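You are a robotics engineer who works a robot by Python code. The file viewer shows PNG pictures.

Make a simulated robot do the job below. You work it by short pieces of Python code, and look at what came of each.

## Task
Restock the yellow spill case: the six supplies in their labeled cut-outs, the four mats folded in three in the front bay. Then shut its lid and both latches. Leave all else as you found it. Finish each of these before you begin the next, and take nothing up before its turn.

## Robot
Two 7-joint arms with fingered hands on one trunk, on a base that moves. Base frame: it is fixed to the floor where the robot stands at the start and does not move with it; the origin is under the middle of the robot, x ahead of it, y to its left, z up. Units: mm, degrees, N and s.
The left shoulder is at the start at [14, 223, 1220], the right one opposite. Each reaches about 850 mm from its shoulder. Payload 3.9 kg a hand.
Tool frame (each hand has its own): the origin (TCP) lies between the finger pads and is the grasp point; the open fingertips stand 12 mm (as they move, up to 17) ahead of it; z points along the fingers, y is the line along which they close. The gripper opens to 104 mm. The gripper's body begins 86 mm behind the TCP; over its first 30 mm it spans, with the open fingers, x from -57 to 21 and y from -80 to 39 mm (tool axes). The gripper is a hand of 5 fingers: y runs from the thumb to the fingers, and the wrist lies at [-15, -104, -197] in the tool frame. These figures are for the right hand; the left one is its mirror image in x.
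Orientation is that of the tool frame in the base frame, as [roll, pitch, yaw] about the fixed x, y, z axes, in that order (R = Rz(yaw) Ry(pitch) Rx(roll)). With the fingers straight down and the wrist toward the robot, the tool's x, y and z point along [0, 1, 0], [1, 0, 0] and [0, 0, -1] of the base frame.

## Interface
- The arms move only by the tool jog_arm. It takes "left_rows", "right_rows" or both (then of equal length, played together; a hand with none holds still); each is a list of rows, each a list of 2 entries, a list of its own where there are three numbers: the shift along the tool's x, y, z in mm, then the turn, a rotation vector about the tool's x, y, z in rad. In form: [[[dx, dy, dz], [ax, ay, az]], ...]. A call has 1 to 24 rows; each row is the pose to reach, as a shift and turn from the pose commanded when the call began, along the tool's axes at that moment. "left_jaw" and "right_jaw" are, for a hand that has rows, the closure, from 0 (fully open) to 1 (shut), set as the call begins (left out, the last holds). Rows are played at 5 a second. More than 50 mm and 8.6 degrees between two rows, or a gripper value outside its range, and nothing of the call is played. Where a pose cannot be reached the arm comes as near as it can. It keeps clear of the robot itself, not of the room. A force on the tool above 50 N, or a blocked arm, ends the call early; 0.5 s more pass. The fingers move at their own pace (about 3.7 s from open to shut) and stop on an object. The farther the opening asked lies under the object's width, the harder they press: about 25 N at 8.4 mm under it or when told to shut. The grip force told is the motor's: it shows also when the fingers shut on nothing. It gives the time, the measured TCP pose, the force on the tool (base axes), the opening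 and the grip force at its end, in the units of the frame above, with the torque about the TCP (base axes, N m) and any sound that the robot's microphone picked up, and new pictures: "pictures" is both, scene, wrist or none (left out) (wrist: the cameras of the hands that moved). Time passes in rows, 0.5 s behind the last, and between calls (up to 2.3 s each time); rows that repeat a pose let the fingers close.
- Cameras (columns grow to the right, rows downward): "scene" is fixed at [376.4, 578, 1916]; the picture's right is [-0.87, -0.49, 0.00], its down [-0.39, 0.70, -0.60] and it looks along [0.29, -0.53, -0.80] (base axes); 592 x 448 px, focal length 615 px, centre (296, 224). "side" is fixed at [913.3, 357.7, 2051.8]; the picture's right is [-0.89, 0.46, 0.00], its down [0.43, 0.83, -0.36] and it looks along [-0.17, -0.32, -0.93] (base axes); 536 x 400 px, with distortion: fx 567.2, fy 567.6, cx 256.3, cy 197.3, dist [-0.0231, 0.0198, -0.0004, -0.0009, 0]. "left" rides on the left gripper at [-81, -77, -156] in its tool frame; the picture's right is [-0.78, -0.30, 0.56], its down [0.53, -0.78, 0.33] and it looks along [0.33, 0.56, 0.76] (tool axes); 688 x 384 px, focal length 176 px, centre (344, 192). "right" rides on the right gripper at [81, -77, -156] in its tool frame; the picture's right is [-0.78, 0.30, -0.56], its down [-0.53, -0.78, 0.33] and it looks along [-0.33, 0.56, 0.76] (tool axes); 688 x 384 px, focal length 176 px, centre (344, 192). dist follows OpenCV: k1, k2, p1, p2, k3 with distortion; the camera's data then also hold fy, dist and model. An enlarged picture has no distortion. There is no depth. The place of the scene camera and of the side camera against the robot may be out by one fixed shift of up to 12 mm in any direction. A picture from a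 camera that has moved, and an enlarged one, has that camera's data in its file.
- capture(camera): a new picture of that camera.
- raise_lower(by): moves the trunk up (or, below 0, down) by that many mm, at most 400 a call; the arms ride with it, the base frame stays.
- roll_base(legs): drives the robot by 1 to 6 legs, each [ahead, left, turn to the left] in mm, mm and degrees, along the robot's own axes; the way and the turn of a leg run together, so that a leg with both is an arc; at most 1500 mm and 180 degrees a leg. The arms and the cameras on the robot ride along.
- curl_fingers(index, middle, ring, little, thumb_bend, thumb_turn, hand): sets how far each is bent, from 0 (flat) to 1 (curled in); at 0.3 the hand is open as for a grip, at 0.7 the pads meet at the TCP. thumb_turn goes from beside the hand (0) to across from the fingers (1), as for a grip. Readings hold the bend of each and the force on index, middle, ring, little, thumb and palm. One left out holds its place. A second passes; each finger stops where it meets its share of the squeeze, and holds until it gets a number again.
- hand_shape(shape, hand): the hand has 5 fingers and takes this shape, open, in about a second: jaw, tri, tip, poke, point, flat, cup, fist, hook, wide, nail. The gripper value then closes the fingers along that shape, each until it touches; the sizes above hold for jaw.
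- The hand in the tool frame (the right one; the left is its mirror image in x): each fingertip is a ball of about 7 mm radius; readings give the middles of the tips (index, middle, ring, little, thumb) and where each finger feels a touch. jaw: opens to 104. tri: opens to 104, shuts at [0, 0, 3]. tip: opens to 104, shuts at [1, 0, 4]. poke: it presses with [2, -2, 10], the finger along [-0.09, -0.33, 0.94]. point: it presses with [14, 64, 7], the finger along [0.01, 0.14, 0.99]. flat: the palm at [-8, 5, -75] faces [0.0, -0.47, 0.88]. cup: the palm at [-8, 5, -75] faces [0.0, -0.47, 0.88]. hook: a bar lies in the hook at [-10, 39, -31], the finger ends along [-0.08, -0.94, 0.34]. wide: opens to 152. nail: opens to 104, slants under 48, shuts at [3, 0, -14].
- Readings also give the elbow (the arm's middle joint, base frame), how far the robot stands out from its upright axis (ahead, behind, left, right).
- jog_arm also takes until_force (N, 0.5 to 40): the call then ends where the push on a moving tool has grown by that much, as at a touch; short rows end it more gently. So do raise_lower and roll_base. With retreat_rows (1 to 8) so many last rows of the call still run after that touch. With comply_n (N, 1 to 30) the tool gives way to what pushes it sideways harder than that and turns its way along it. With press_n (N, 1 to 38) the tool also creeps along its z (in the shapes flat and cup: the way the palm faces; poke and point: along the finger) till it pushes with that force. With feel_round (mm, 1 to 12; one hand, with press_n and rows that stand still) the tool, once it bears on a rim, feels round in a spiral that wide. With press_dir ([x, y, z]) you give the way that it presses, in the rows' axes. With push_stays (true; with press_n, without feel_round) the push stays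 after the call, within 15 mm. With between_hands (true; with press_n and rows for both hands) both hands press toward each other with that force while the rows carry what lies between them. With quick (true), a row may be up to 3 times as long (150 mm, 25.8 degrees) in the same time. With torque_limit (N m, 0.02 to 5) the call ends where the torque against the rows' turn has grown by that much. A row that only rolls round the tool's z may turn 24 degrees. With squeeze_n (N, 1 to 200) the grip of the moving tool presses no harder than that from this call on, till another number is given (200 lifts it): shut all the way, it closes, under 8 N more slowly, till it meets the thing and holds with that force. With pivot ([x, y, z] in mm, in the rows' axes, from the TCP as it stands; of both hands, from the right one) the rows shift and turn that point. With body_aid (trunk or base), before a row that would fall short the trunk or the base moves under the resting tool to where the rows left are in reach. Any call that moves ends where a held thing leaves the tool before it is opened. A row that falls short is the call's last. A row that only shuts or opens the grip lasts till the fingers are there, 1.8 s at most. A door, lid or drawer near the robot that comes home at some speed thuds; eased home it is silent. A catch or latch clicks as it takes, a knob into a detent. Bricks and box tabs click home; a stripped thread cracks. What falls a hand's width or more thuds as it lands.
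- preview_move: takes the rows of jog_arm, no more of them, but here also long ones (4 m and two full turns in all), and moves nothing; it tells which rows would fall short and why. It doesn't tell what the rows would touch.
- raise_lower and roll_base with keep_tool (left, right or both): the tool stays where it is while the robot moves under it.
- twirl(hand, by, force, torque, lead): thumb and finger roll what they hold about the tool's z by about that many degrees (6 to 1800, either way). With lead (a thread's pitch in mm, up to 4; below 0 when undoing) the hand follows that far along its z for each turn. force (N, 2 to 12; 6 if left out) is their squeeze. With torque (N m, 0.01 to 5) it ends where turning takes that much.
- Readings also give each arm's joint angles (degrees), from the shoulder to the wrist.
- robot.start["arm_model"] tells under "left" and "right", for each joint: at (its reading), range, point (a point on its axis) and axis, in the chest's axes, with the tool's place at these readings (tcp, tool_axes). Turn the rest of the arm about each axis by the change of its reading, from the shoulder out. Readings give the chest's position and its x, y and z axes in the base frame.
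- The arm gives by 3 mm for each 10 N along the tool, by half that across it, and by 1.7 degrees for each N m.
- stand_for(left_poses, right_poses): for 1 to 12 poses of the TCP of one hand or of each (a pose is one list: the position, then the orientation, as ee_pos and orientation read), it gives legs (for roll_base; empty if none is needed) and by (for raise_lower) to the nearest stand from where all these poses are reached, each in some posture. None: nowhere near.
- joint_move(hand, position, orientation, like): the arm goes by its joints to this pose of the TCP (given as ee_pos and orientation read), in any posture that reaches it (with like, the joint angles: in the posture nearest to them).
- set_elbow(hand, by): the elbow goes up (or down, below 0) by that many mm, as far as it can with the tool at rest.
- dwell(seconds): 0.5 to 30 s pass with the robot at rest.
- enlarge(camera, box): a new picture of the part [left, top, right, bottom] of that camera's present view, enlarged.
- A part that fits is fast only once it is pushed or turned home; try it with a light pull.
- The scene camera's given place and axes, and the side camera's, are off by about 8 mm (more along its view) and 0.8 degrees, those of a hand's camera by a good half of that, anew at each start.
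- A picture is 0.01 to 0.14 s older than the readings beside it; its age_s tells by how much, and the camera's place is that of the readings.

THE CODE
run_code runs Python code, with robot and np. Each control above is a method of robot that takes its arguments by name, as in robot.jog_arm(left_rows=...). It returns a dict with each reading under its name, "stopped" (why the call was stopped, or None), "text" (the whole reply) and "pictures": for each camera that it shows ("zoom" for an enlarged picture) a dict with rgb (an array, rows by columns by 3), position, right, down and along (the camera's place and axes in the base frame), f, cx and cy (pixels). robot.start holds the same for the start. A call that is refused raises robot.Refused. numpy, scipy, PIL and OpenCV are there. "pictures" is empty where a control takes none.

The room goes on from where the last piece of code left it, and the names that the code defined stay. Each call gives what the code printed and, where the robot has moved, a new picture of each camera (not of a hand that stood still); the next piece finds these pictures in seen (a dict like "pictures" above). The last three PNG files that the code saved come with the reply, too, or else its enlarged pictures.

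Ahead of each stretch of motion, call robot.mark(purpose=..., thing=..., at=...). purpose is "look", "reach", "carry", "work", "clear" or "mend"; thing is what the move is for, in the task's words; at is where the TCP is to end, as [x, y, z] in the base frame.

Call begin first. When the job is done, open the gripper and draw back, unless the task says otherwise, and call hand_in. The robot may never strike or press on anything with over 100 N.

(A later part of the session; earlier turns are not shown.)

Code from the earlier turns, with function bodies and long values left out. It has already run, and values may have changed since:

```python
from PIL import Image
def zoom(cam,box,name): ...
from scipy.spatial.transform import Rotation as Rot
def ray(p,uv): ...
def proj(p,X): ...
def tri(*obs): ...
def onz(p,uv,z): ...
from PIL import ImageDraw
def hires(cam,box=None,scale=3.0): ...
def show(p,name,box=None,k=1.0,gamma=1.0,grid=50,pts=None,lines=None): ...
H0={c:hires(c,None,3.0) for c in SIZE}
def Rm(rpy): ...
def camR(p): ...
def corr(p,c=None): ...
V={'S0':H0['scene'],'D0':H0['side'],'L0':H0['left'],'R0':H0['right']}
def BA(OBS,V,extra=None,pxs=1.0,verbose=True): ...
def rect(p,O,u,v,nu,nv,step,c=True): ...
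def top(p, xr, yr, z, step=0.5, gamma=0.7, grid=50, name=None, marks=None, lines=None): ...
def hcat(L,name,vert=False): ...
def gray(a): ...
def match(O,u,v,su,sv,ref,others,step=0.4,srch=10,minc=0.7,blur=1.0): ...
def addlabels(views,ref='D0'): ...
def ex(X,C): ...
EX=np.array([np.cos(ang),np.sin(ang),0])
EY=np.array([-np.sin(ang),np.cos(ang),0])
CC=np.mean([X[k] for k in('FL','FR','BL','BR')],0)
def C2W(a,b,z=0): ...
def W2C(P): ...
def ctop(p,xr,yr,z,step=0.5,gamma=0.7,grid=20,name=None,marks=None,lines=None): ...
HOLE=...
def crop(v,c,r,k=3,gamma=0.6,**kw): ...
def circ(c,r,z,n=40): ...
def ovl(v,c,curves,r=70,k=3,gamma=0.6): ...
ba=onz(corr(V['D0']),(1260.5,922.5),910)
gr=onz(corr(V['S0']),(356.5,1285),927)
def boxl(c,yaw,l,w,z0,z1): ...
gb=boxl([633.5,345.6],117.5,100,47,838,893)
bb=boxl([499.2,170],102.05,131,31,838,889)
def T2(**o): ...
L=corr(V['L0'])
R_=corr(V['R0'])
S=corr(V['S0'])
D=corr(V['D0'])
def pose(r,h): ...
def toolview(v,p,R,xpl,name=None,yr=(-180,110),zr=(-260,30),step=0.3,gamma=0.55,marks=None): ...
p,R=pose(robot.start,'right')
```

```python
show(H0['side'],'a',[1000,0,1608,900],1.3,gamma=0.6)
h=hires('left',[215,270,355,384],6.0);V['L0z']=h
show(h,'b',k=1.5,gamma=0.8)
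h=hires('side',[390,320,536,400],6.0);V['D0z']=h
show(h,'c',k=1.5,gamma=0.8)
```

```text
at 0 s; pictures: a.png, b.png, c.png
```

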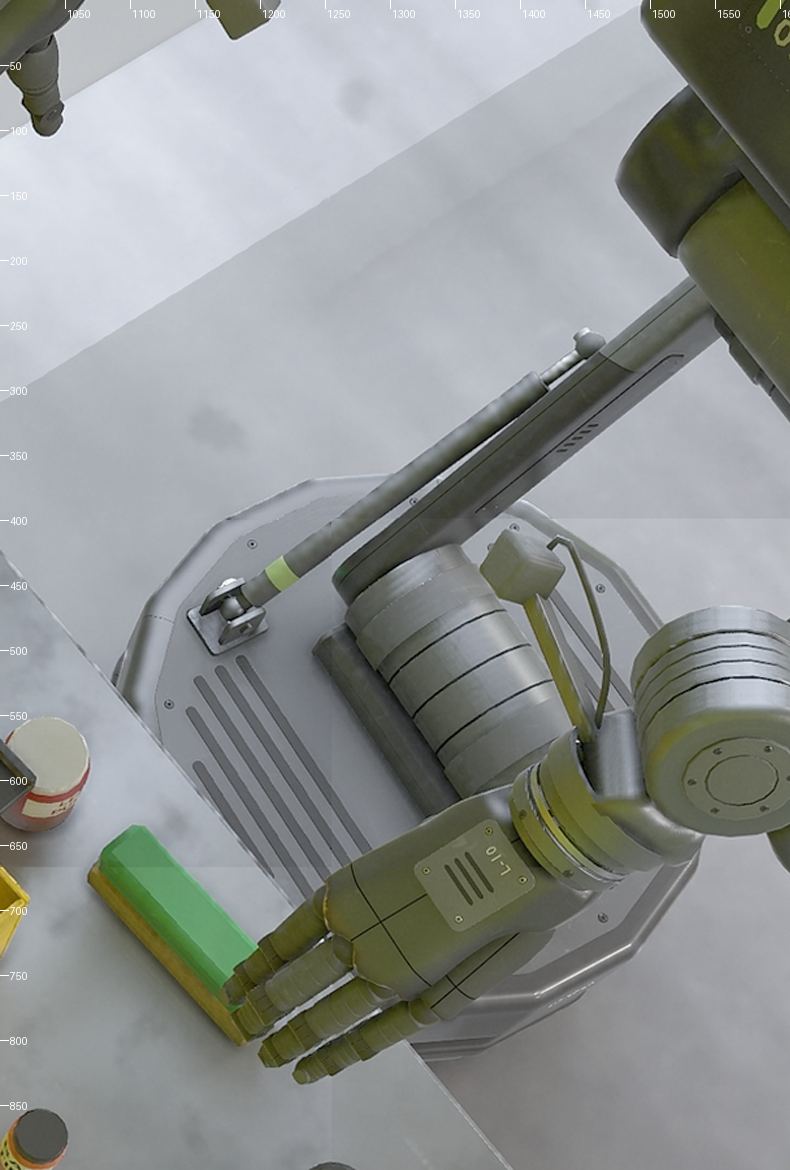

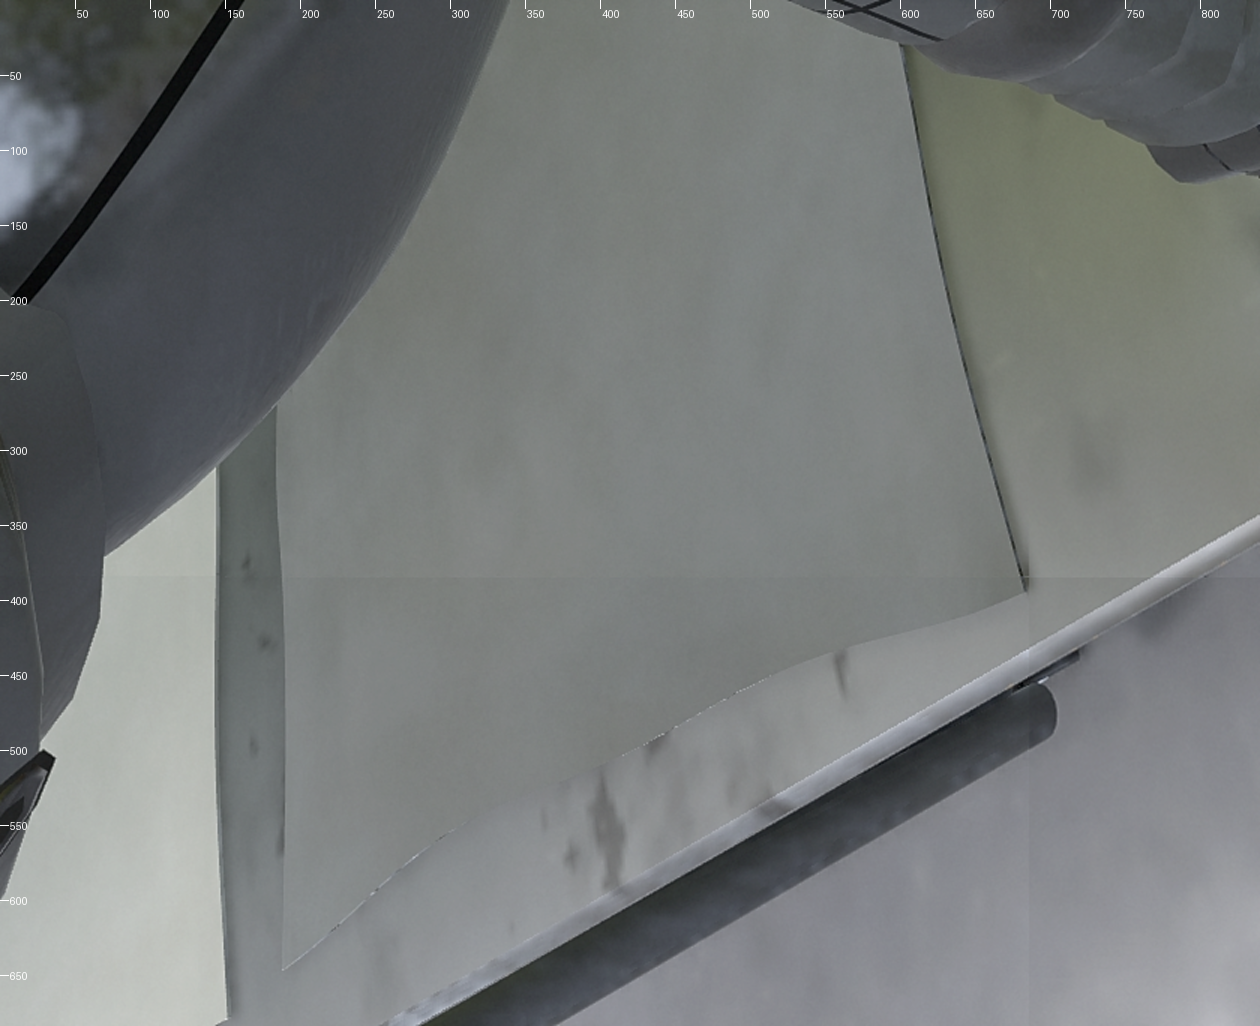

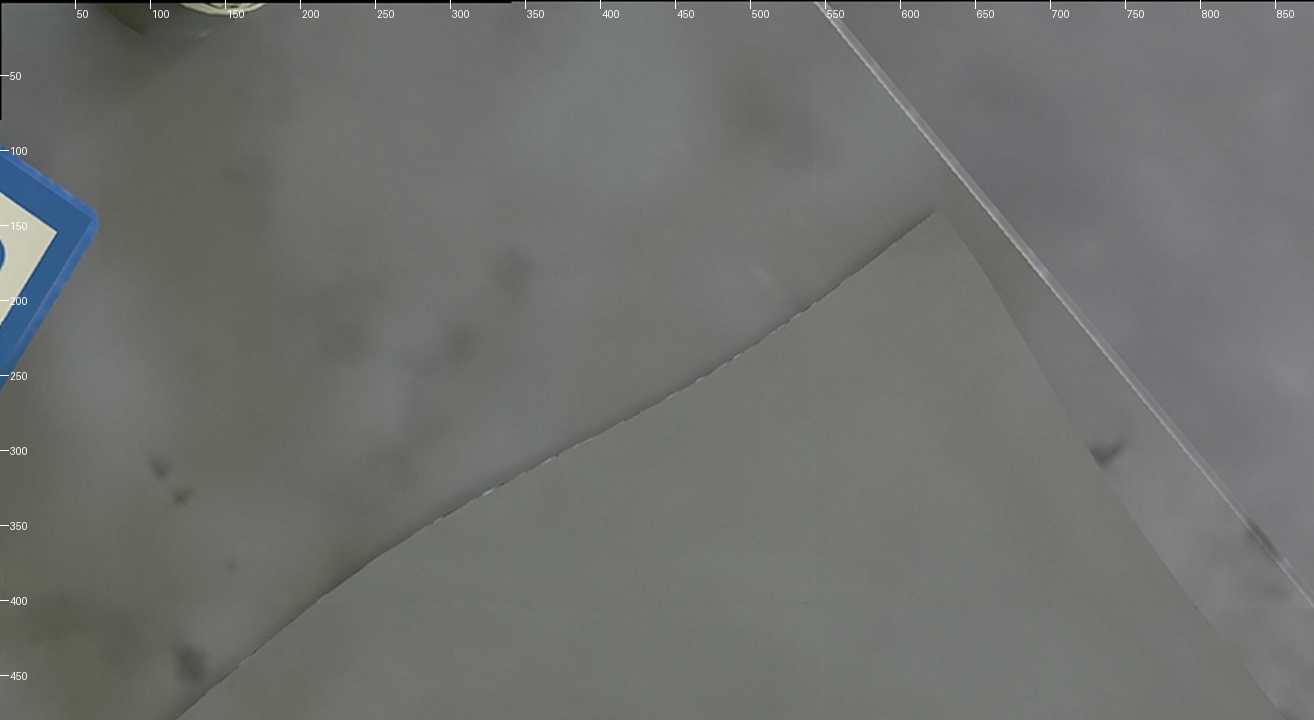

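```python
def ony(p,uv,y):
    o,d=ray(p,uv);return o+d*(y-o[1])/d[1]
for nm,uv in (('waist end',(1480,130)),('waist edge',(1520,197)),('chest',(1495,15)),('lower joint',(1262,445))):
    print(nm,[ony(D,uv,y) for y in(-60,-90,-120,-150)])
AM=robot.start['arm_model']
def rotv(ax,deg):
    a=np.radians(deg);K=np.array([[0,-ax[2],ax[1]],[ax[2],0,-ax[0]],[-ax[1],ax[0],0]])
    return np.eye(3)+np.sin(a)*K+(1-np.cos(a))*K@K
ARM={}
for h in('left','right'):
    m=AM[h];ax=np.array(m['axis']);ax/=np.linalg.norm(ax,axis=1)[:,None]
    ARM[h]=dict(q0=np.array(m['at']),rng=np.array(m['range']),pt=np.array(m['point']),ax=ax,tcp=np.array(m['tcp']),R=np.array(m['tool_axes']).T)
def fk(h,q,ch):
    m=ARM[h];R=ch[1].copy();t=ch[0].copy();pts=[];axs=[]
    for i in range(7):
        pts.append(R@m['pt'][i]+t);axs.append(R@m['ax'][i])
        Ri=rotv(m['ax'][i],q[i]-m['q0'][i]);t=t+R@(m['pt'][i]-Ri@m['pt'][i]);R=R@Ri
    return R@m['tcp']+t,R@m['R'],np.array(pts),np.array(axs)
def chest(r): return np.array(r['chest position'],float),np.array(r['chest axes'],float).T
ch0=chest(robot.start)
for h in ARM:
    p,R,pts,_=fk(h,ARM[h]['q0'],ch0);print(p,np.round(R,3).tolist(),pts[3],pts[5])
    p,R,pts,_=fk(h,ARM[h]['q0'],(ch0[0],ch0[1].T));print(' T',p,np.round(R,3).tolist(),pts[3],pts[5])
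print(np.linalg.norm(pts[3]-pts[1]),np.linalg.norm(pts[5]-pts[3]),R.T@(pts[5]-p),R.T@(pts[6]-p))
```

```text
waist end [array([ 131.6,  -60. , 1062.4]), array([ 76.4, -90. , 992.4]), array([  21.2, -120. ,  922.5]), array([ -34. , -150. ,  852.6])]
waist edge [array([ 16.8, -60. , 905.1]), array([-46.5, -90. , 824.1]), array([-109.7, -120. ,  743.1]), array([-173. , -150. ,  662.1])]
chest [array([ 193.8,  -60. , 1215.1]), array([ 143. ,  -90. , 1155.9]), array([  92.2, -120. , 1096.7]), array([  41.4, -150. , 1037.5])]
lower joint [array([158.5, -60. , 586.8]), array([105.2, -90. , 483.5]), array([  51.9, -120. ,  380.2]), array([  -1.4, -150. ,  276.8])]
[ 496.7  239.3 1042.4] [[-0.0, 1.0, 0.0], [1.0, 0.0, 0.0], [0.0, 0.0, -1.0]] [ 210.7  467.  1123.1] [ 392.2  254.3 1239.7]
 T [ 501.6  239.3 1057.2] [[-0.001, 1.0, 0.028], [1.0, 0.0, 0.0], [0.0, 0.028, -1.0]] [ 213.3  467.  1129.7] [ 391.5  254.3 1251.5]
[ 446.4 -231.6 1048.8] [[-0.0, 1.0, 0.0], [1.0, 0.0, 0.001], [0.001, 0.0, -1.0]] [ 191.  -487.9 1141.6] [ 341.9 -246.7 1246. ]
 T [ 451.1 -231.6 1062.2] [[-0.0, 1.0, 0.028], [1.0, 0.0, 0.001], [0.001, 0.028, -1.0]] [ 193.1 -487.9 1147.8] [ 341.  -246.7 1256.4]
328.1784509274215 303.0511677557442 [ -15.  -104.5 -197.2] [ -15.   -71.4 -153.3]
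at 0 s; pictures: none, as the robot has not moved
```

```python
def rpy(R): return Rot.from_matrix(R).as_euler('xyz',degrees=True)
def Rz(d): return rotv(np.array([0,0,1.]),d)
R0=Rm([180,0,90])
def grip(h,yaw,t=0,s=0):
    # yaw: direction of tool y from base x; t: wrist leans to the index side; s: wrist leans to the finger side
    sg=1 if h=='right' else -1
    return Rz(yaw)@R0@rotv(np.array([0,1.,0]),-sg*t)@rotv(np.array([1.,0,0]),s)
print(grip('right',0,30)@np.array([-15,-104,-197]),grip('left',0,30)@np.array([15,-104,-197]),grip('right',0,0,20)@np.array([-15,-104,-197]))
for x in(700,725,750,775,800,825,850,875,900):
    r=robot.stand_for(right_poses=[[x,-223,900,180,0,90]]);print(x,r['text'].replace('\n',' '))
def row(p0,Ra,p,R): return [(Ra.T@(np.array(p)-p0)).tolist(),Rot.from_matrix(Ra.T@R).as_rotvec().tolist()]
p0,Ra=pose(robot.start,'right')
for x in(720,760,800,250,200):
    r=robot.preview_move(right_rows=[row(p0,Ra,[x,-100,900],R0)]);print(x,{k:v for k,v in r.items()})
```

```text
[-104.    85.5  178.1] [-104.   -85.5  178.1] [-30.4 -15.  220.7]
700 legs: [[75.0, 0.0, 0.0]] by: -100.0
725 legs: [[150.0, 0.0, 0.0]] by: 0.0
750 legs: [[150.0, 0.0, 0.0]] by: 0.0
775 legs: [[150.0, 0.0, 0.0]] by: -100.0
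800 legs: [[225.0, 0.0, 0.0]] by: 0.0
825 legs: [[225.0, 0.0, 0.0]] by: 0.0
850 legs: [[225.0, 0.0, 0.0]] by: -100.0
875 legs: [[300.0, 0.0, 0.0]] by: 0.0
900 legs: [[300.0, 0.0, 0.0]] by: 0.0
720 {'stopped': None, 'text': 'every row is in reach\nright fingertips at the last pose, as now bent (base frame): [[777.0, -94.0, 898.0], [778.0, -111.0, 897.0], [778.0, -128.0, 901.0], [776.0, -143.0, 920.0], [660.0, -100.0, 899.0]]', 'every row is in reach': '', 'right fingertips at the last pose, as now bent (base frame)': [[777.0, -94.0, 898.0], [778.0, -111.0, 897.0], [778.0, -128.0, 901.0], [776.0, -143.0, 920.0], [660.0, -100.0, 899.0]], 'pictures': {}}
760 {'stopped': None, 'text': 'right hand would fall short: row 1 (row 1: the arm is stretched; short by 31.0 mm and 0.0 degrees; the last pose is in reach with the trunk moved by -100.0 mm; with body_aid the robot looks for a place from which the rows are in reach)\nright fingertips at the last pose, as now bent (base frame): [[817.0, -94.0, 898.0], [818.0, -111.0, 897.0], [818.0, -128.0, 901.0], [816.0, -143.0, 920.0], [700.0, -100.0, 899.0]]', 'right hand would fall short': 'row 1 (row 1: the arm is stretched; short by 31.0 mm and 0.0 degrees; the last pose is in reach with the trunk moved by -100.0 mm; with body_aid the robot looks for a place from which the rows are in reach)', 'right fingertips at the last pose, as now bent (base frame)': [[817.0, -94.0, 898.0], [818.0, -111.0, 897.0], [818.0, -128.0, 901.0], [816.0, -143.0, 920.0], [700.0, -100.0, 899.0]], 'pictures': {}}
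800 {'stopped': None, 'text': 'right hand would fall short: row 1 (row 1: the arm is stretched; short by 72.0 mm and 0.0 degrees; the last pose is in reach with the trunk moved by -250.0 mm; with body_aid the robot looks for a place from which the rows are in reach)\nright fingertips at the last pose, as now bent (base frame): [[857.0, -94.0, 898.0], [858.0, -111.0, 897.0], [858.0, -128.0, 901.0], [856.0, -143.0, 920.0], [740.0, -100.0, 899.0]]', 'right hand would fall short': 'row 1 (row 1: the arm is stretched; short by 72.0 mm and 0.0 degrees; the last pose is in reach with the trunk moved by -250.0 mm; with body_aid the robot looks for a place from which the rows are in reach)', 'right fingertips at the last pose, as now bent (base frame)': [[857.0, -94.0, 898.0], [858.0, -111.0, 897.0], [858.0, -128.0, 901.0], [856.0, -143.0, 920.0], [740.0, -100.0, 899.0]], 'pictures': {}}
250 {'stopped': None, 'text': 'right hand would fall short: row 1 (row 1: joint 4 at its end (1 is at the shoulder); short by 129.0 mm and 0.0 degrees; the last pose is in reach with the trunk moved by 50.0 mm; with body_aid the robot looks for a place from which the rows are in reach)\nright fingertips at the last pose, as now bent (base frame): [[307.0, -94.0, 898.0], [308.0, -111.0, 897.0], [308.0, -128.0, 901.0], [306.0, -143.0, 920.0], [190.0, -100.0, 899.0]]', 'right hand would fall short': 'row 1 (row 1: joint 4 at its end (1 is at the shoulder); short by 129.0 mm and 0.0 degrees; the last pose is in reach with the trunk moved by 50.0 mm; with body_aid the robot looks for a place from which the rows are in reach)', 'right fingertips at the last pose, as now bent (base frame)': [[307.0, -94.0, 898.0], [308.0, -111.0, 897.0], [308.0, -128.0, 901.0], [306.0, -143.0, 920.0], [190.0, -100.0, 899.0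]], 'pictures': {}}
200 {'stopped': None, 'text': 'right hand would fall short: row 1 (row 1: joint 4 at its end (1 is at the shoulder); short by 191.0 mm and 0.0 degrees; no clear posture reaches the last pose from here; it does with the base -100.0 mm ahead and 0.0 to the left; it does with the tool turned by [0.0, 30.0, 0.0] degrees about the base axes; with body_aid the robot looks for a place from which the rows are in reach)\nright fingertips at the last pose, as now bent (base frame): [[257.0, -94.0, 898.0], [258.0, -111.0, 897.0], [258.0, -128.0, 901.0], [256.0, -143.0, 920.0], [140.0, -100.0, 899.0]]', 'right hand would fall short': 'row 1 (row 1: joint 4 at its end (1 is at the shoulder); short by 191.0 mm and 0.0 degrees; no clear posture reaches the last pose from here; it does with the base -100.0 mm ahead and 0.0 to the left; it does with the tool turned by [0.0, 30.0, 0.0] degrees about the base axes; with body_aid the robot looks for a place from which the rows are in reach)', 'right fingertips at the last pose, as now bent (base frame)': [[257.0, -94.0, 898.0], [258.0, -111.0, 897.0], [258.0, -128.0, 901.0], [256.0, -143.0, 920.0], [140.0, -100.0, 899.0]], 'pictures': {}}
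at 0 s; pictures: scene, side
```

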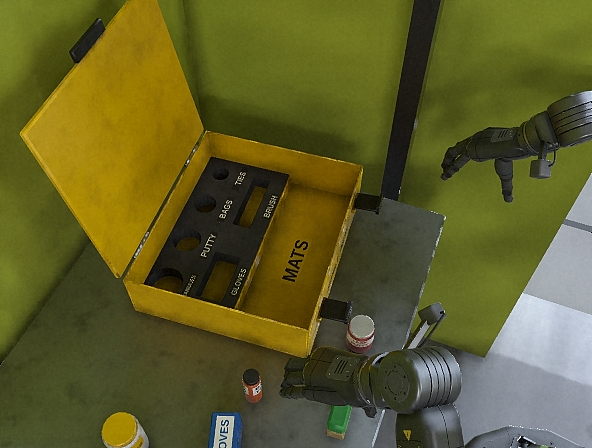

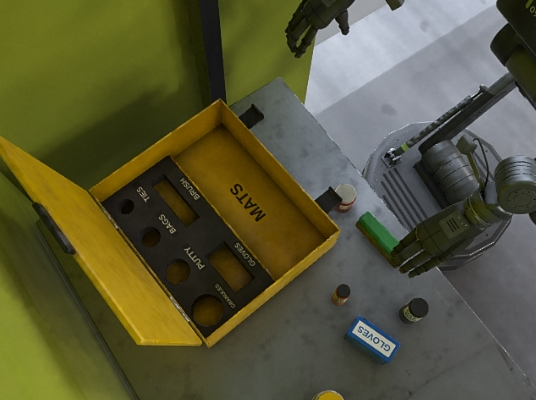

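```python
TZ=838.
def stand(x,y,hd,dz=0):
    R=Rz(hd);return (np.array([x,y,dz])+R@ch0[0],R@ch0[1])
def ik(h,p,R,ch,q,it=60,qref=None):
    m=ARM[h];q=np.array(q,float);lo=m['rng'][:,0]+2;hi=m['rng'][:,1]-2
    for _ in range(it):
        pp,RR,pts,axs=fk(h,q,ch)
        e=np.r_[(p-pp)/300,Rot.from_matrix(R@RR.T).as_rotvec()]
        if np.linalg.norm(e)<5e-4: break
        J=np.vstack([np.cross(axs,pp-pts).T/300,axs.T])
        W=np.ones(7)
        for k in range(3):
            Jw=J*W;dq=W*(Jw.T@np.linalg.solve(Jw@Jw.T+1e-3*np.eye(6),e))
            bad=((q+np.degrees(dq)<lo)&(dq<0)&(q<lo+1))|((q+np.degrees(dq)>hi)&(dq>0)&(q>hi-1))
            if not (bad&(W>0)).any(): break
            W[bad]=0
        dq=np.degrees(dq);n=np.abs(dq).max()
        if n>12:dq*=12/n
        q=np.clip(q+dq,lo,hi)
    pp,RR,pts,axs=fk(h,q,ch)
    return q,np.linalg.norm(p-pp)+3*np.degrees(np.linalg.norm(Rot.from_matrix(R@RR.T).as_rotvec())),pts
def seg(a,b,ra,rb,n=4): return [np.r_[np.array(a)*(1-t)+np.array(b)*t,ra*(1-t)+rb*t] for t in np.linspace(0,1,n)]
def handS(h,w,others='open'):
    S=[];k=w/104.
    ty=-(w/2+7)
    S+=seg((0,ty,2),(0,ty*0.78-9,-21),7.5,9,3)+seg((0,ty*0.78-9,-21),(0,ty*0.4-21,-55),9,13,3)+seg((0,ty*0.4-21,-55),(0,-32,-88),16,18,3)
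    def fin(x,w,dz=0,bul=0):
        k=w/104.;tp=(x,w/2+7,4+dz);dip=(x,20+34*k+bul*0.6,-8+dz);pip=(x,29+18*k+bul,-30+dz);mcp=(x,22,-80+dz)
        return seg(tp,dip,7.5,8.5,2)+seg(dip,pip,8.5,9,3)+seg(pip,mcp,9,12,4)
    S+=fin(6,w)+fin(-11,w,0,10)
    if others=='open': S+=fin(-28,104,-3,12)+fin(-44,100,-20,4)
    elif others=='same': S+=fin(-28,w,-3,12)+fin(-44,w,-18,4)
    else: S+=fin(-28,0,-14,6)+fin(-44,0,-26,2)
    for x in(6,-15,-40): S+=seg((x,18,-84),(x*0.6-6,-50,-125),17,22,4)
    S+=seg((-15,-62,-142),(-15,-104,-197),33,45,3)
    S+=[np.array([86,-84,-166,26])]+seg((-5,-80,-165),(80,-84,-166),10,10,4)
    S=np.array(S)
    if h=='left':S[:,0]*=-1
    return S
def sdbox(P,lo,hi):
    c=(np.array(lo)+hi)/2;e=(np.array(hi)-lo)/2;d=np.abs(P-c)-e
    return np.linalg.norm(np.maximum(d,0),axis=1)+np.minimum(d.max(1),0)
LIDANG=101.2
def caseD(P):
    Q=np.c_[(P-CC)@EX,(P-CC)@EY,P[:,2]]
    D={'back':sdbox(Q,(172,-202,838),(176,202,948)),'front':sdbox(Q,(-176,-202,838),(-172,202,948)),'lw':sdbox(Q,(-176,198,838),(176,202,948)),'rw':sdbox(Q,(-176,-202,838),(176,-198,948)),
       'foam':sdbox(Q,(-20,-198,838),(172,198,871)),'latchL':sdbox(Q,(-232,110,903),(-176,153,935)),'latchR':sdbox(Q,(-232,-153,903),(-176,-110,935))}
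    a=np.radians(LIDANG);u=np.array([-np.cos(a),np.sin(a)]);n=np.array([np.sin(a),np.cos(a)])
    q=Q[:,[0,2]]-[178,950];D['lid']=sdbox(np.c_[q@u,Q[:,1],q@n],(0,-202,0),(355,202,9))
    return D
ta=np.radians(7.3);TX=np.array([np.cos(ta),np.sin(ta),0]);TY=np.array([-np.sin(ta),np.cos(ta),0]);TO=np.array([493.5,-316,0])
OBJ={'putty':('c',np.array([527.3,48.7]),25,900),'ties':('c',np.array([645.6,236.4]),15,920),'bags':('c',np.array([528.5,335.2]),20,928),'gran':('c',np.array([780.5,416]),30,927),
 'gloves':('b',np.array([633.5,345.6]),(27.5,47,100),893),'brush':('b',np.array([499.2,170]),(12.05,31,131),889)}
def roomD(P,skip=()):
    D=caseD(P);Q=np.c_[(P-TO)@TX,(P-TO)@TY,P[:,2]]
    D['table']=sdbox(Q,(0,0,800),(690,3000,838));D['wall']=sdbox(Q,(-262,-260,0),(800,-162,2500));D['post']=sdbox(Q,(50,-170,0),(160,-115,2500));D['bwall']=sdbox(Q,(680,-260,0),(800,3000,2500))
    for n,(k,c,s,zt) in OBJ.items():
        if n in skip: continue
        if k=='c':
            dr=np.linalg.norm(P[:,:2]-c,axis=1)-s;dz=P[:,2]-zt
            D[n]=np.hypot(np.maximum(dr,0),np.maximum(dz,0))+np.minimum(np.maximum(dr,dz),0)
        else:
            q=(P-np.r_[c,0])@Rz(s[0]);D[n]=sdbox(q,(-s[1]/2,-s[2]/2,838),(s[1]/2,s[2]/2,zt))
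    return D
def clear(h,p,R,w,others='open',skip=(),n=3):
    S=handS(h,w,others);P=S[:,:3]@R.T+p;D=roomD(P,skip)
    L=sorted([(round(float((d-S[:,3]).min()),1),k) for k,d in D.items()]);return L[:n]
CA=12.35
for h,nm,w,z in(('left','gran',60,917),('right','ties',30,910),('right','putty',50,892)):
    sg=1 if h=='right' else -1
    for psi in(45,60,75,90):
        for t in(15,30,45):
            p=C2W(*HOLE[nm],z);R=grip(h,CA+sg*psi,t)
            print(h,nm,psi,t,clear(h,p,R,w+10,'same',n=2),clear(h,p,R,w+10,'curl',n=2))
print([ony(S,uv,y) for uv,y in(((1143,590),-440),((1195,603),-440),((1195,603),-410))], [ (tri((S,(1195,603)),(D,(680,315))))])
```

```text
left gran 45 15 [(-12.4, 'lid'), (-9.1, 'back')] [(-9.1, 'back'), (-1.1, 'lid')]
left gran 45 30 [(-10.0, 'lid'), (-7.0, 'back')] [(-7.0, 'back'), (4.8, 'lid')]
left gran 45 45 [(-8.6, 'back'), (-4.7, 'lid')] [(-4.7, 'back'), (10.0, 'lid')]
left gran 60 15 [(-11.0, 'lid'), (-8.5, 'back')] [(-2.6, 'back'), (-0.2, 'lid')]
left gran 60 30 [(-9.8, 'back'), (-9.0, 'lid')] [(1.5, 'back'), (10.8, 'lw')]
left gran 60 45 [(-6.3, 'back'), (0.6, 'lid')] [(2.3, 'back'), (10.6, 'lw')]
left gran 75 15 [(-8.1, 'lid'), (-4.8, 'back')] [(-4.4, 'back'), (1.1, 'lid')]
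left gran 75 30 [(-4.4, 'back'), (-2.3, 'lid')] [(6.9, 'lw'), (8.2, 'back')]
left gran 75 45 [(1.8, 'back'), (6.6, 'lw')] [(6.6, 'lw'), (11.4, 'back')]
left gran 90 15 [(-6.4, 'back'), (2.2, 'lid')] [(-3.9, 'back'), (1.7, 'lid')]
left gran 90 30 [(1.9, 'back'), (4.4, 'lw')] [(4.4, 'lw'), (8.9, 'back')]
left gran 90 45 [(3.1, 'lw'), (12.0, 'back')] [(3.1, 'lw'), (19.8, 'back')]
right ties 45 15 [(-11.2, 'lid'), (-6.9, 'back')] [(-3.5, 'back'), (-0.6, 'lid')]
right ties 45 30 [(-10.2, 'back'), (-4.5, 'lid')] [(-0.0, 'back'), (9.5, 'lid')]
right ties 45 45 [(-5.5, 'back'), (3.9, 'lid')] [(2.4, 'back'), (15.6, 'rw')]
right ties 60 15 [(-9.6, 'back'), (-8.7, 'lid')] [(-2.9, 'back'), (-1.6, 'lid')]
right ties 60 30 [(-7.9, 'back'), (-1.2, 'lid')] [(5.9, 'back'), (10.5, 'lid')]
right ties 60 45 [(1.0, 'back'), (6.7, 'lid')] [(9.8, 'back'), (11.6, 'rw')]
right ties 75 15 [(-8.8, 'back'), (-4.3, 'lid')] [(-4.9, 'back'), (0.1, 'lid')]
right ties 75 30 [(-4.5, 'back'), (3.2, 'lid')] [(4.9, 'back'), (5.8, 'rw')]
right ties 75 45 [(-5.7, 'rw'), (5.4, 'back')] [(-5.7, 'rw'), (15.3, 'back')]
right ties 90 15 [(-6.4, 'back'), (1.3, 'rw')] [(-4.3, 'back'), (1.3, 'rw')]
right ties 90 30 [(-1.1, 'rw'), (1.4, 'back')] [(-1.1, 'rw'), (5.8, 'back')]
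right ties 90 45 [(-4.6, 'rw'), (11.5, 'back')] [(-4.6, 'rw'), (18.4, 'back')]
right putty 45 15 [(-9.9, 'lid'), (-9.4, 'back')] [(-9.0, 'back'), (-3.4, 'lid')]
right putty 45 30 [(-10.8, 'back'), (-4.3, 'lid')] [(-4.7, 'back'), (7.0, 'foam')]
right putty 45 45 [(-10.1, 'back'), (2.7, 'lid')] [(-2.3, 'back'), (6.4, 'foam')]
right putty 60 15 [(-10.7, 'back'), (-9.1, 'lid')] [(-8.5, 'back'), (-1.8, 'lid')]
right putty 60 30 [(-9.8, 'back'), (-0.1, 'lid')] [(2.6, 'back'), (7.0, 'foam')]
right putty 60 45 [(-4.4, 'back'), (6.4, 'foam')] [(4.8, 'back'), (6.4, 'foam')]
right putty 75 15 [(-9.9, 'back'), (-3.3, 'lid')] [(-6.5, 'back'), (1.2, 'lid')]
right putty 75 30 [(-7.1, 'back'), (7.0, 'foam')] [(4.5, 'back'), (7.0, 'foam')]
right putty 75 45 [(2.4, 'back'), (6.4, 'foam')] [(6.4, 'foam'), (12.7, 'back')]
right putty 90 15 [(-6.4, 'back'), (6.9, 'lid')] [(-4.3, 'back'), (6.7, 'lid')]
right putty 90 30 [(1.4, 'back'), (7.0, 'foam')] [(5.4, 'back'), (7.0, 'foam')]
right putty 90 45 [(6.4, 'foam'), (11.3, 'back')] [(6.4, 'foam'), (16.9, 'back')]
[array([ 682.6, -440. ,  662.4]), array([ 634.9, -440. ,  673.2]), array([ 627.3, -410. ,  709.6])] [(array([ 623.5, -365.1,  747.8]), array([11.8, 11.8]))]
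at 0 s; pictures: none, as the robot has not moved
```

```python
for h,nm,w,z in(('left','gran',60,917),('right','ties',30,910),('right','putty',50,892),('left','ties',30,910)):
    sg=1 if h=='right' else -1
    for psi,t in((-90,-30),(-90,-40),(-75,-35),(-105,-35),(75,38),(80,38)):
        p=C2W(*HOLE[nm],z);R=grip(h,CA+sg*psi,t)
        print(h,nm,psi,t,clear(h,p,R,w+10,'same',n=2),clear(h,p,R,w+10,'curl',n=2))
def shoulder(h,st): 
    ch=stand(*st);return ch[0]+ch[1]@ARM[h]['pt'][1]
def wrist(h,p,R): return p+R@np.array([-15 if h=='right' else 15,-104.5,-197])
tg={'ties':(910,),'bags':(916,),'putty':(892,),'gran':(917,)}
for st in((250,100,0),(270,100,-10),(280,60,-15),(280,100,-20),(280,50,-25),(260,150,7)):
    print(st,'edge',round(-(np.r_[st[:2],0]-TO)@TX))
    for h in('left','right'):
        sg=1 if h=='right' else -1;s=shoulder(h,st);o=[]
        for nm in tg:
            p=C2W(*HOLE[nm],tg[nm][0])
            o.append((nm,[round(np.linalg.norm(wrist(h,p,grip(h,CA+sg*psi,t))-s)) for psi,t in((75,38),(-90,-38))]))
        for nm in('gloves','brush'): o.append((nm,round(np.linalg.norm(wrist(h,C2W(*HOLE[nm],885),grip(h,CA))-s))))
        print('  ',h,s,o)
```

```text
left gran -90 -30 [(-6.9, 'lw'), (23.6, 'foam')] [(-4.9, 'lw'), (25.3, 'back')]
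left gran -90 -40 [(-6.9, 'lw'), (19.7, 'foam')] [(-4.9, 'lw'), (25.3, 'back')]
left gran -75 -35 [(-10.2, 'lw'), (14.7, 'back')] [(-10.0, 'lw'), (14.7, 'back')]
left gran -105 -35 [(3.0, 'lw'), (20.5, 'back')] [(3.0, 'lw'), (20.5, 'back')]
left gran 75 38 [(-0.3, 'back'), (3.3, 'lid')] [(6.8, 'lw'), (10.9, 'back')]
left gran 80 38 [(2.5, 'back'), (6.1, 'lw')] [(6.1, 'lw'), (14.2, 'back')]
right ties -90 -30 [(-10.3, 'rw'), (16.6, 'foam')] [(-10.3, 'rw'), (22.5, 'foam')]
right ties -90 -40 [(-10.3, 'rw'), (12.7, 'foam')] [(-10.3, 'rw'), (20.1, 'foam')]
right ties -75 -35 [(-11.3, 'rw'), (14.6, 'foam')] [(-11.4, 'rw'), (18.5, 'back')]
right ties -105 -35 [(-3.4, 'rw'), (14.6, 'foam')] [(-3.4, 'rw'), (21.9, 'foam')]
right ties 75 38 [(0.3, 'back'), (5.9, 'rw')] [(5.9, 'rw'), (11.4, 'back')]
right ties 80 38 [(2.2, 'back'), (2.5, 'rw')] [(2.5, 'rw'), (11.6, 'back')]
right putty -90 -30 [(-1.4, 'foam'), (25.3, 'back')] [(4.5, 'foam'), (25.3, 'back')]
right putty -90 -40 [(-5.3, 'foam'), (25.3, 'back')] [(2.1, 'foam'), (25.3, 'back')]
right putty -75 -35 [(-3.4, 'foam'), (16.0, 'back')] [(3.9, 'foam'), (16.0, 'back')]
right putty -105 -35 [(-3.4, 'foam'), (21.8, 'back')] [(3.9, 'foam'), (21.8, 'back')]
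right putty 75 38 [(-2.2, 'back'), (6.7, 'foam')] [(6.7, 'foam'), (10.3, 'back')]
right putty 80 38 [(0.4, 'back'), (6.7, 'foam')] [(6.7, 'foam'), (10.5, 'back')]
left ties -90 -30 [(-1.1, 'rw'), (16.6, 'foam')] [(-1.1, 'rw'), (22.5, 'foam')]
left ties -90 -40 [(-3.9, 'rw'), (12.7, 'foam')] [(-3.9, 'rw'), (20.1, 'foam')]
left ties -75 -35 [(5.8, 'rw'), (14.6, 'foam')] [(5.8, 'rw'), (18.5, 'back')]
left ties -105 -35 [(-7.7, 'rw'), (14.6, 'foam')] [(-7.7, 'rw'), (21.9, 'foam')]
left ties 75 38 [(-9.3, 'rw'), (0.3, 'back')] [(-9.3, 'rw'), (11.4, 'back')]
left ties 80 38 [(-9.3, 'rw'), (2.2, 'back')] [(-9.3, 'rw'), (11.6, 'back')]
(250, 100, 0) edge 189
   left [ 263.8  323.  1220.3] [('ties', [725, 869]), ('bags', [658, 794]), ('putty', [600, 724]), ('gran', [537, 642]), ('gloves', 541), ('brush', 686)]
   right [ 263.8 -123.1 1220.3] [('ties', [625, 581]), ('bags', [592, 574]), ('putty', [579, 592]), ('gran', [571, 614]), ('gloves', 509), ('brush', 525)]
(270, 100, -10) edge 169
   left [ 322.3  317.2 1220.3] [('ties', [677, 826]), ('bags', [608, 748]), ('putty', [548, 676]), ('gran', [482, 591]), ('gloves', 490), ('brush', 641)]
   right [ 244.9 -122.1 1220.3] [('ties', [643, 599]), ('bags', [610, 591]), ('putty', [597, 608]), ('gran', [588, 629]), ('gloves', 526), ('brush', 543)]
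(280, 60, -15) edge 164
   left [ 351.1  271.8 1220.3] [('ties', [627, 774]), ('bags', [560, 697]), ('putty', [504, 627]), ('gran', [444, 545]), ('gloves', 444), ('brush', 590)]
   right [ 235.6 -159.1 1220.3] [('ties', [645, 611]), ('bags', [618, 609]), ('putty', [610, 631]), ('gran', [608, 657]), ('gloves', 547), ('brush', 551)]
(280, 100, -20) edge 159
   left [ 369.2  304.8 1220.3] [('ties', [635, 787]), ('bags', [564, 708]), ('putty', [503, 634]), ('gran', [435, 547]), ('gloves', 446), ('brush', 600)]
   right [ 216.7 -114.4 1220.3] [('ties', [671, 625]), ('bags', [638, 616]), ('putty', [624, 630]), ('gran', [612, 648]), ('gloves', 550), ('brush', 571)]
(280, 50, -25) edge 165
   left [ 386.8  246.3 1220.3] [('ties', [585, 732]), ('bags', [518, 655]), ('putty', [464, 585]), ('gran', [406, 503]), ('gloves', 403), ('brush', 547)]
   right [ 198.2 -158.  1220.3] [('ties', [682, 647]), ('bags', [655, 644]), ('putty', [646, 663]), ('gran', [642, 686]), ('gloves', 580), ('brush', 587)]
(260, 150, 7) edge 172
   left [ 246.5  373.  1220.3] [('ties', [769, 917]), ('bags', [700, 840]), ('putty', [637, 767]), ('gran', [568, 682]), ('gloves', 581), ('brush', 732)]
   right [ 300.9  -69.8 1220.3] [('ties', [604, 544]), ('bags', [563, 529]), ('putty', [541, 540]), ('gran', [523, 557]), ('gloves', 460), ('brush', 496)]
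at 0 s; pictures: none, as the robot has not moved
```

```python
from scipy.spatial.transform import Slerp
ST=dict(robot.start);LOG=[]
def upd(r,quiet=False,hands=('left','right')):
    ST.update({k:v for k,v in r.items() if k!='pictures'});LOG.append({k:v for k,v in r.items() if k!='pictures'})
    if not quiet:
        print('t',r.get('time'),'stopped:',r.get('stopped'))
        for h in hands:
            if h+'_ee_pos' in r: print(' ',h,r[h+'_ee_pos'],r[h+'_orientation'],'F',r[h+'_contact_force'],'w',r[h+'_width'],'g',r[h+'_grip_force'],'ff',r.get(h+'_finger forces'),'q',r.get(h+'_joint angles'),'el',r.get(h+'_elbow'))
        known=('left_','right_','time','stopped','text','pictures','trunk travel','robot x','stands out','chest')
        for k,v in r.items():
            if not k.startswith(known): print('   *',k,':',v)
    return r
def cur(h): return pose(ST,h)
def dense(P,blend):
    # P: list of (p,R); rounded corners by quadratic blends; returns dense p, R
    n=len(P);ps=np.array([np.array(a,float) for a,b in P]);sl=Slerp(np.arange(n),Rot.from_matrix([b for a,b in P]))
    L=np.linalg.norm(np.diff(ps,axis=0),axis=1)+1e-6
    if np.isscalar(blend): blend=[blend]*n
    lin=lambda s:np.array([np.interp(s,np.arange(n),ps[:,k]) for k in range(3)]).T
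    out=[];us=[];s0=0
    for i in range(1,n-1):
        a=min(blend[i]/L[i-1],0.5);b=min(blend[i]/L[i],0.5)
        s=np.linspace(s0,i-a,20);out+=list(lin(s));us+=list(s)
        A,B=lin(np.array([i-a,i+b]))
        for t in np.linspace(0,1,14)[1:-1]:
            out.append((1-t)**2*A+2*t*(1-t)*ps[i]+t*t*B);us.append((1-t)**2*(i-a)+2*t*(1-t)*i+t*t*(i+b))
        s0=i+b
    s=np.linspace(s0,n-1,20);out+=list(lin(s));us+=list(s)
    return np.array(out),np.array(us),sl
def plan(h,W,blend=40,v=42,w=7.2,n=None,start=None,ease=(1.5,2)):
    P=[start or cur(h)]+[(np.array(a,float),b) for a,b in W]
    ps,us,sl=dense(P,blend);us=np.clip(us,0,len(P)-1);Rs=sl(us)
    dl=np.linalg.norm(np.diff(ps,axis=0),axis=1)/v;da=np.degrees((Rs[:-1].inv()*Rs[1:]).magnitude())/w
    c=np.r_[0,np.cumsum(np.maximum(dl,da)+1e-9)]
    def prof(n):
        k=np.arange(n)+0.5;s=np.minimum(1,np.minimum((k+0.3)/(ease[0]+0.3),(n-k+0.1)/(ease[1]+0.1)));return s
    if n is None:
        n=1
        while prof(n).sum()<c[-1]*min(1,prof(n).max()): n+=1
    s=np.cumsum(prof(n));s=s/s[-1]*c[-1]
    pp=np.array([np.interp(s,c,ps[:,k]) for k in range(3)]).T;RR=sl(np.interp(s,c,us)).as_matrix()
    return list(zip(pp,RR))
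def rows(h,T,base=None):
    p0,Ra=base or cur(h);return [row(p0,Ra,p,R) for p,R in T]
def plan2(W,**kw):
    n=kw.pop('n',None) or max(len(plan(h,W[h],**kw)) for h in W)
    return {h:plan(h,W[h],n=n,**kw) for h in W}
def armS(pts): 
    return np.array(seg(pts[1],pts[3],65,58,5)+seg(pts[3],pts[5],58,45,6))
def check(T,wid=None,skip=(),others='curl',ch=None,q0=None,verbose=True):
    ch=ch or chest(ST);res={};SS={}
    for h in('left','right'):
        q=np.array((q0 or {}).get(h,ST[h+'_joint angles']),float);worst={};SS[h]=[];emax=0
        for i,(p,R) in enumerate(T.get(h,[cur(h)])):
            q,e,pts=ik(h,p,R,ch,q);emax=max(emax,e)
            S=handS(h,(wid or {}).get(h,ST[h+'_width']),others);S[:,:3]=S[:,:3]@R.T+p;S=np.vstack([S,armS(pts)]);SS[h].append(S)
            for k,d in roomD(S[:,:3],skip).items():
                m=float((d-S[:,3]).min())
                if m<worst.get(k,(1e9,))[0]: worst[k]=(round(m),i)
        if h in T and verbose: print(h,'n',len(T[h]),'ikerr',round(emax,1),'q',np.round(q),'elbow',np.round(pts[3]),sorted([(v,k) for k,v in worst.items()])[:5])
        res[h]=q
    n=max(len(SS[h]) for h in SS);m=1e9
    for i in range(n):
        A=SS['left'][min(i,len(SS['left'])-1)];B=SS['right'][min(i,len(SS['right'])-1)]
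        m=min(m,(np.linalg.norm(A[:,None,:3]-B[None,:,:3],axis=2)-A[:,None,3]-B[None,:,3]).min())
    if verbose: print('arm-arm',round(m))
    return res
def pv(T):
    out=[]
    n=len(next(iter(T.values())))
    idx=list(range(n)) if n<=24 else [int(round(i)) for i in np.linspace(0,n-1,24)]
    r=robot.preview_move(**{h+'_rows':rows(h,[T[h][i] for i in idx]) for h in T});print('preview:',[l for l in r['text'].split('\n') if 'fingertips' not in l]);return r
def jaw(w): return float(np.clip(1-w/104.,0,1))
def run(T,w=None,quiet=False,**kw):
    n=len(next(iter(T.values())));k=int(np.ceil(n/24));cuts=[int(round(i*n/k)) for i in range(k+1)]
    base={h:cur(h) for h in T}
    for a,b in zip(cuts[:-1],cuts[1:]):
        args={h+'_rows':rows(h,T[h][a:b],base[h]) for h in T}
        if w and a==0:
            for h in w: args[h+'_jaw']=jaw(w[h])
        r=upd(robot.jog_arm(**args,**kw),quiet or b<n,hands=tuple(T))
        base={h:T[h][b-1] for h in T}
        if r['stopped']:
            if quiet or b<n: print('STOPPED',r['stopped'])
            break
    return r
def snap(cam,name,scale=3.0,box=None):
    V[name]=hires(cam,box,scale);V[name]['st']=dict(ST);return V[name]
Rb=grip('right',12.05);Rg=grip('left',27.5)
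T=plan2({'left':[([600,330,1030],grip('left',20)),([633.5,345.6,960],Rg)],'right':[([490,90,1040],Rb),([499.2,170,955],Rb)]},blend=70)
check(T,{'left':76,'right':62},others='open');pv(T)
```

```text
left n 12 ikerr 0.1 q [ 63.  39. -52.  73.  34. -78.  52.] elbow [ 254.  416. 1108.] [((47, 11), 'bags'), ((59, 11), 'gloves'), ((78, 11), 'gran'), ((88, 11), 'ties'), ((110, 11), 'table')]
right n 12 ikerr 0.0 q [  70.   -9.  -76.   73. -149.   83. -116.] elbow [ 315. -154. 1109.] [((1, 0), 'wall'), ((32, 11), 'front'), ((32, 11), 'lw'), ((58, 11), 'brush'), ((65, 10), 'latchL')]
arm-arm 43
preview: ['every row is in reach']
at 0 s; pictures: scene, side
```

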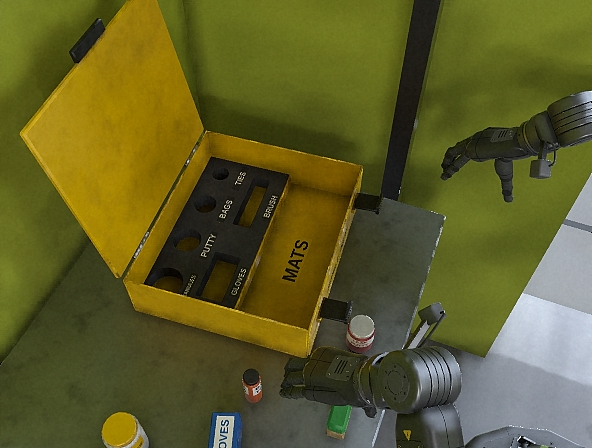

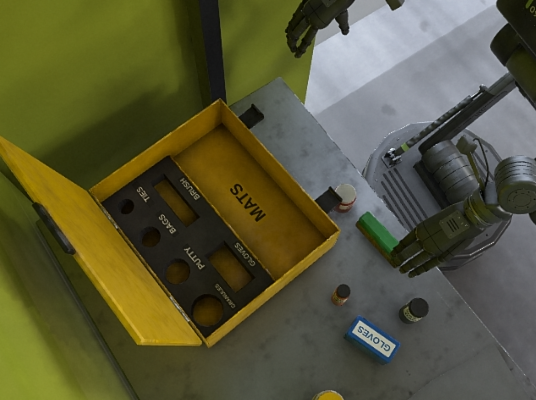

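```python
robot.mark(purpose='reach',thing='brush and gloves',at=[499,170,955])
r=upd(robot.roll_base(legs=[[0,140,0]]))
print(r['robot x, y, heading'],r['chest position'],r['chest axes'],r['stands out'])
snap('left','L1');snap('right','R1');snap('scene','S1');snap('side','D1')
show(V['L1'],'a',[300,0,1800,1152],gamma=0.7)
show(V['D1'],'b',gamma=0.7)
```

```text
t 1.9 stopped: None
  left [497.1, 379.6, 1040.9] [-179.9, 0.1, 90.1] F [0.5, 0.2, -0.4] w 103.7 g 0.1 ff [0.0, 0.0, 0.0, 0.1, 0.0, 0.1] q [60.9, 50.8, -47.9, 113.3, 50.3, -89.4, 47.6] el [209.0, 605.0, 1123.0]
  right [447.7, -91.5, 1048.1] [-179.9, 0.0, 90.1] F [-0.3, 0.5, 0.0] w 103.7 g 0.1 ff [0.0, 0.0, 0.0, 0.0, 0.1, 0.0] q [63.2, 56.5, -51.5, 124.4, -126.3, 90.9, -124.2] el [192.0, -350.0, 1142.0]
[3.4, 139.3, 0.3] [-25.0, 139.1, 1220.2] [[0.9999, 0.0016, -0.0141], [-0.0016, 1.0, -0.0012], [0.0141, 0.0012, 0.9999]] [570.0, 340.0, 550.0, 560.0]
at 2 s; pictures: scene, right, left, side, a.png, b.png
```

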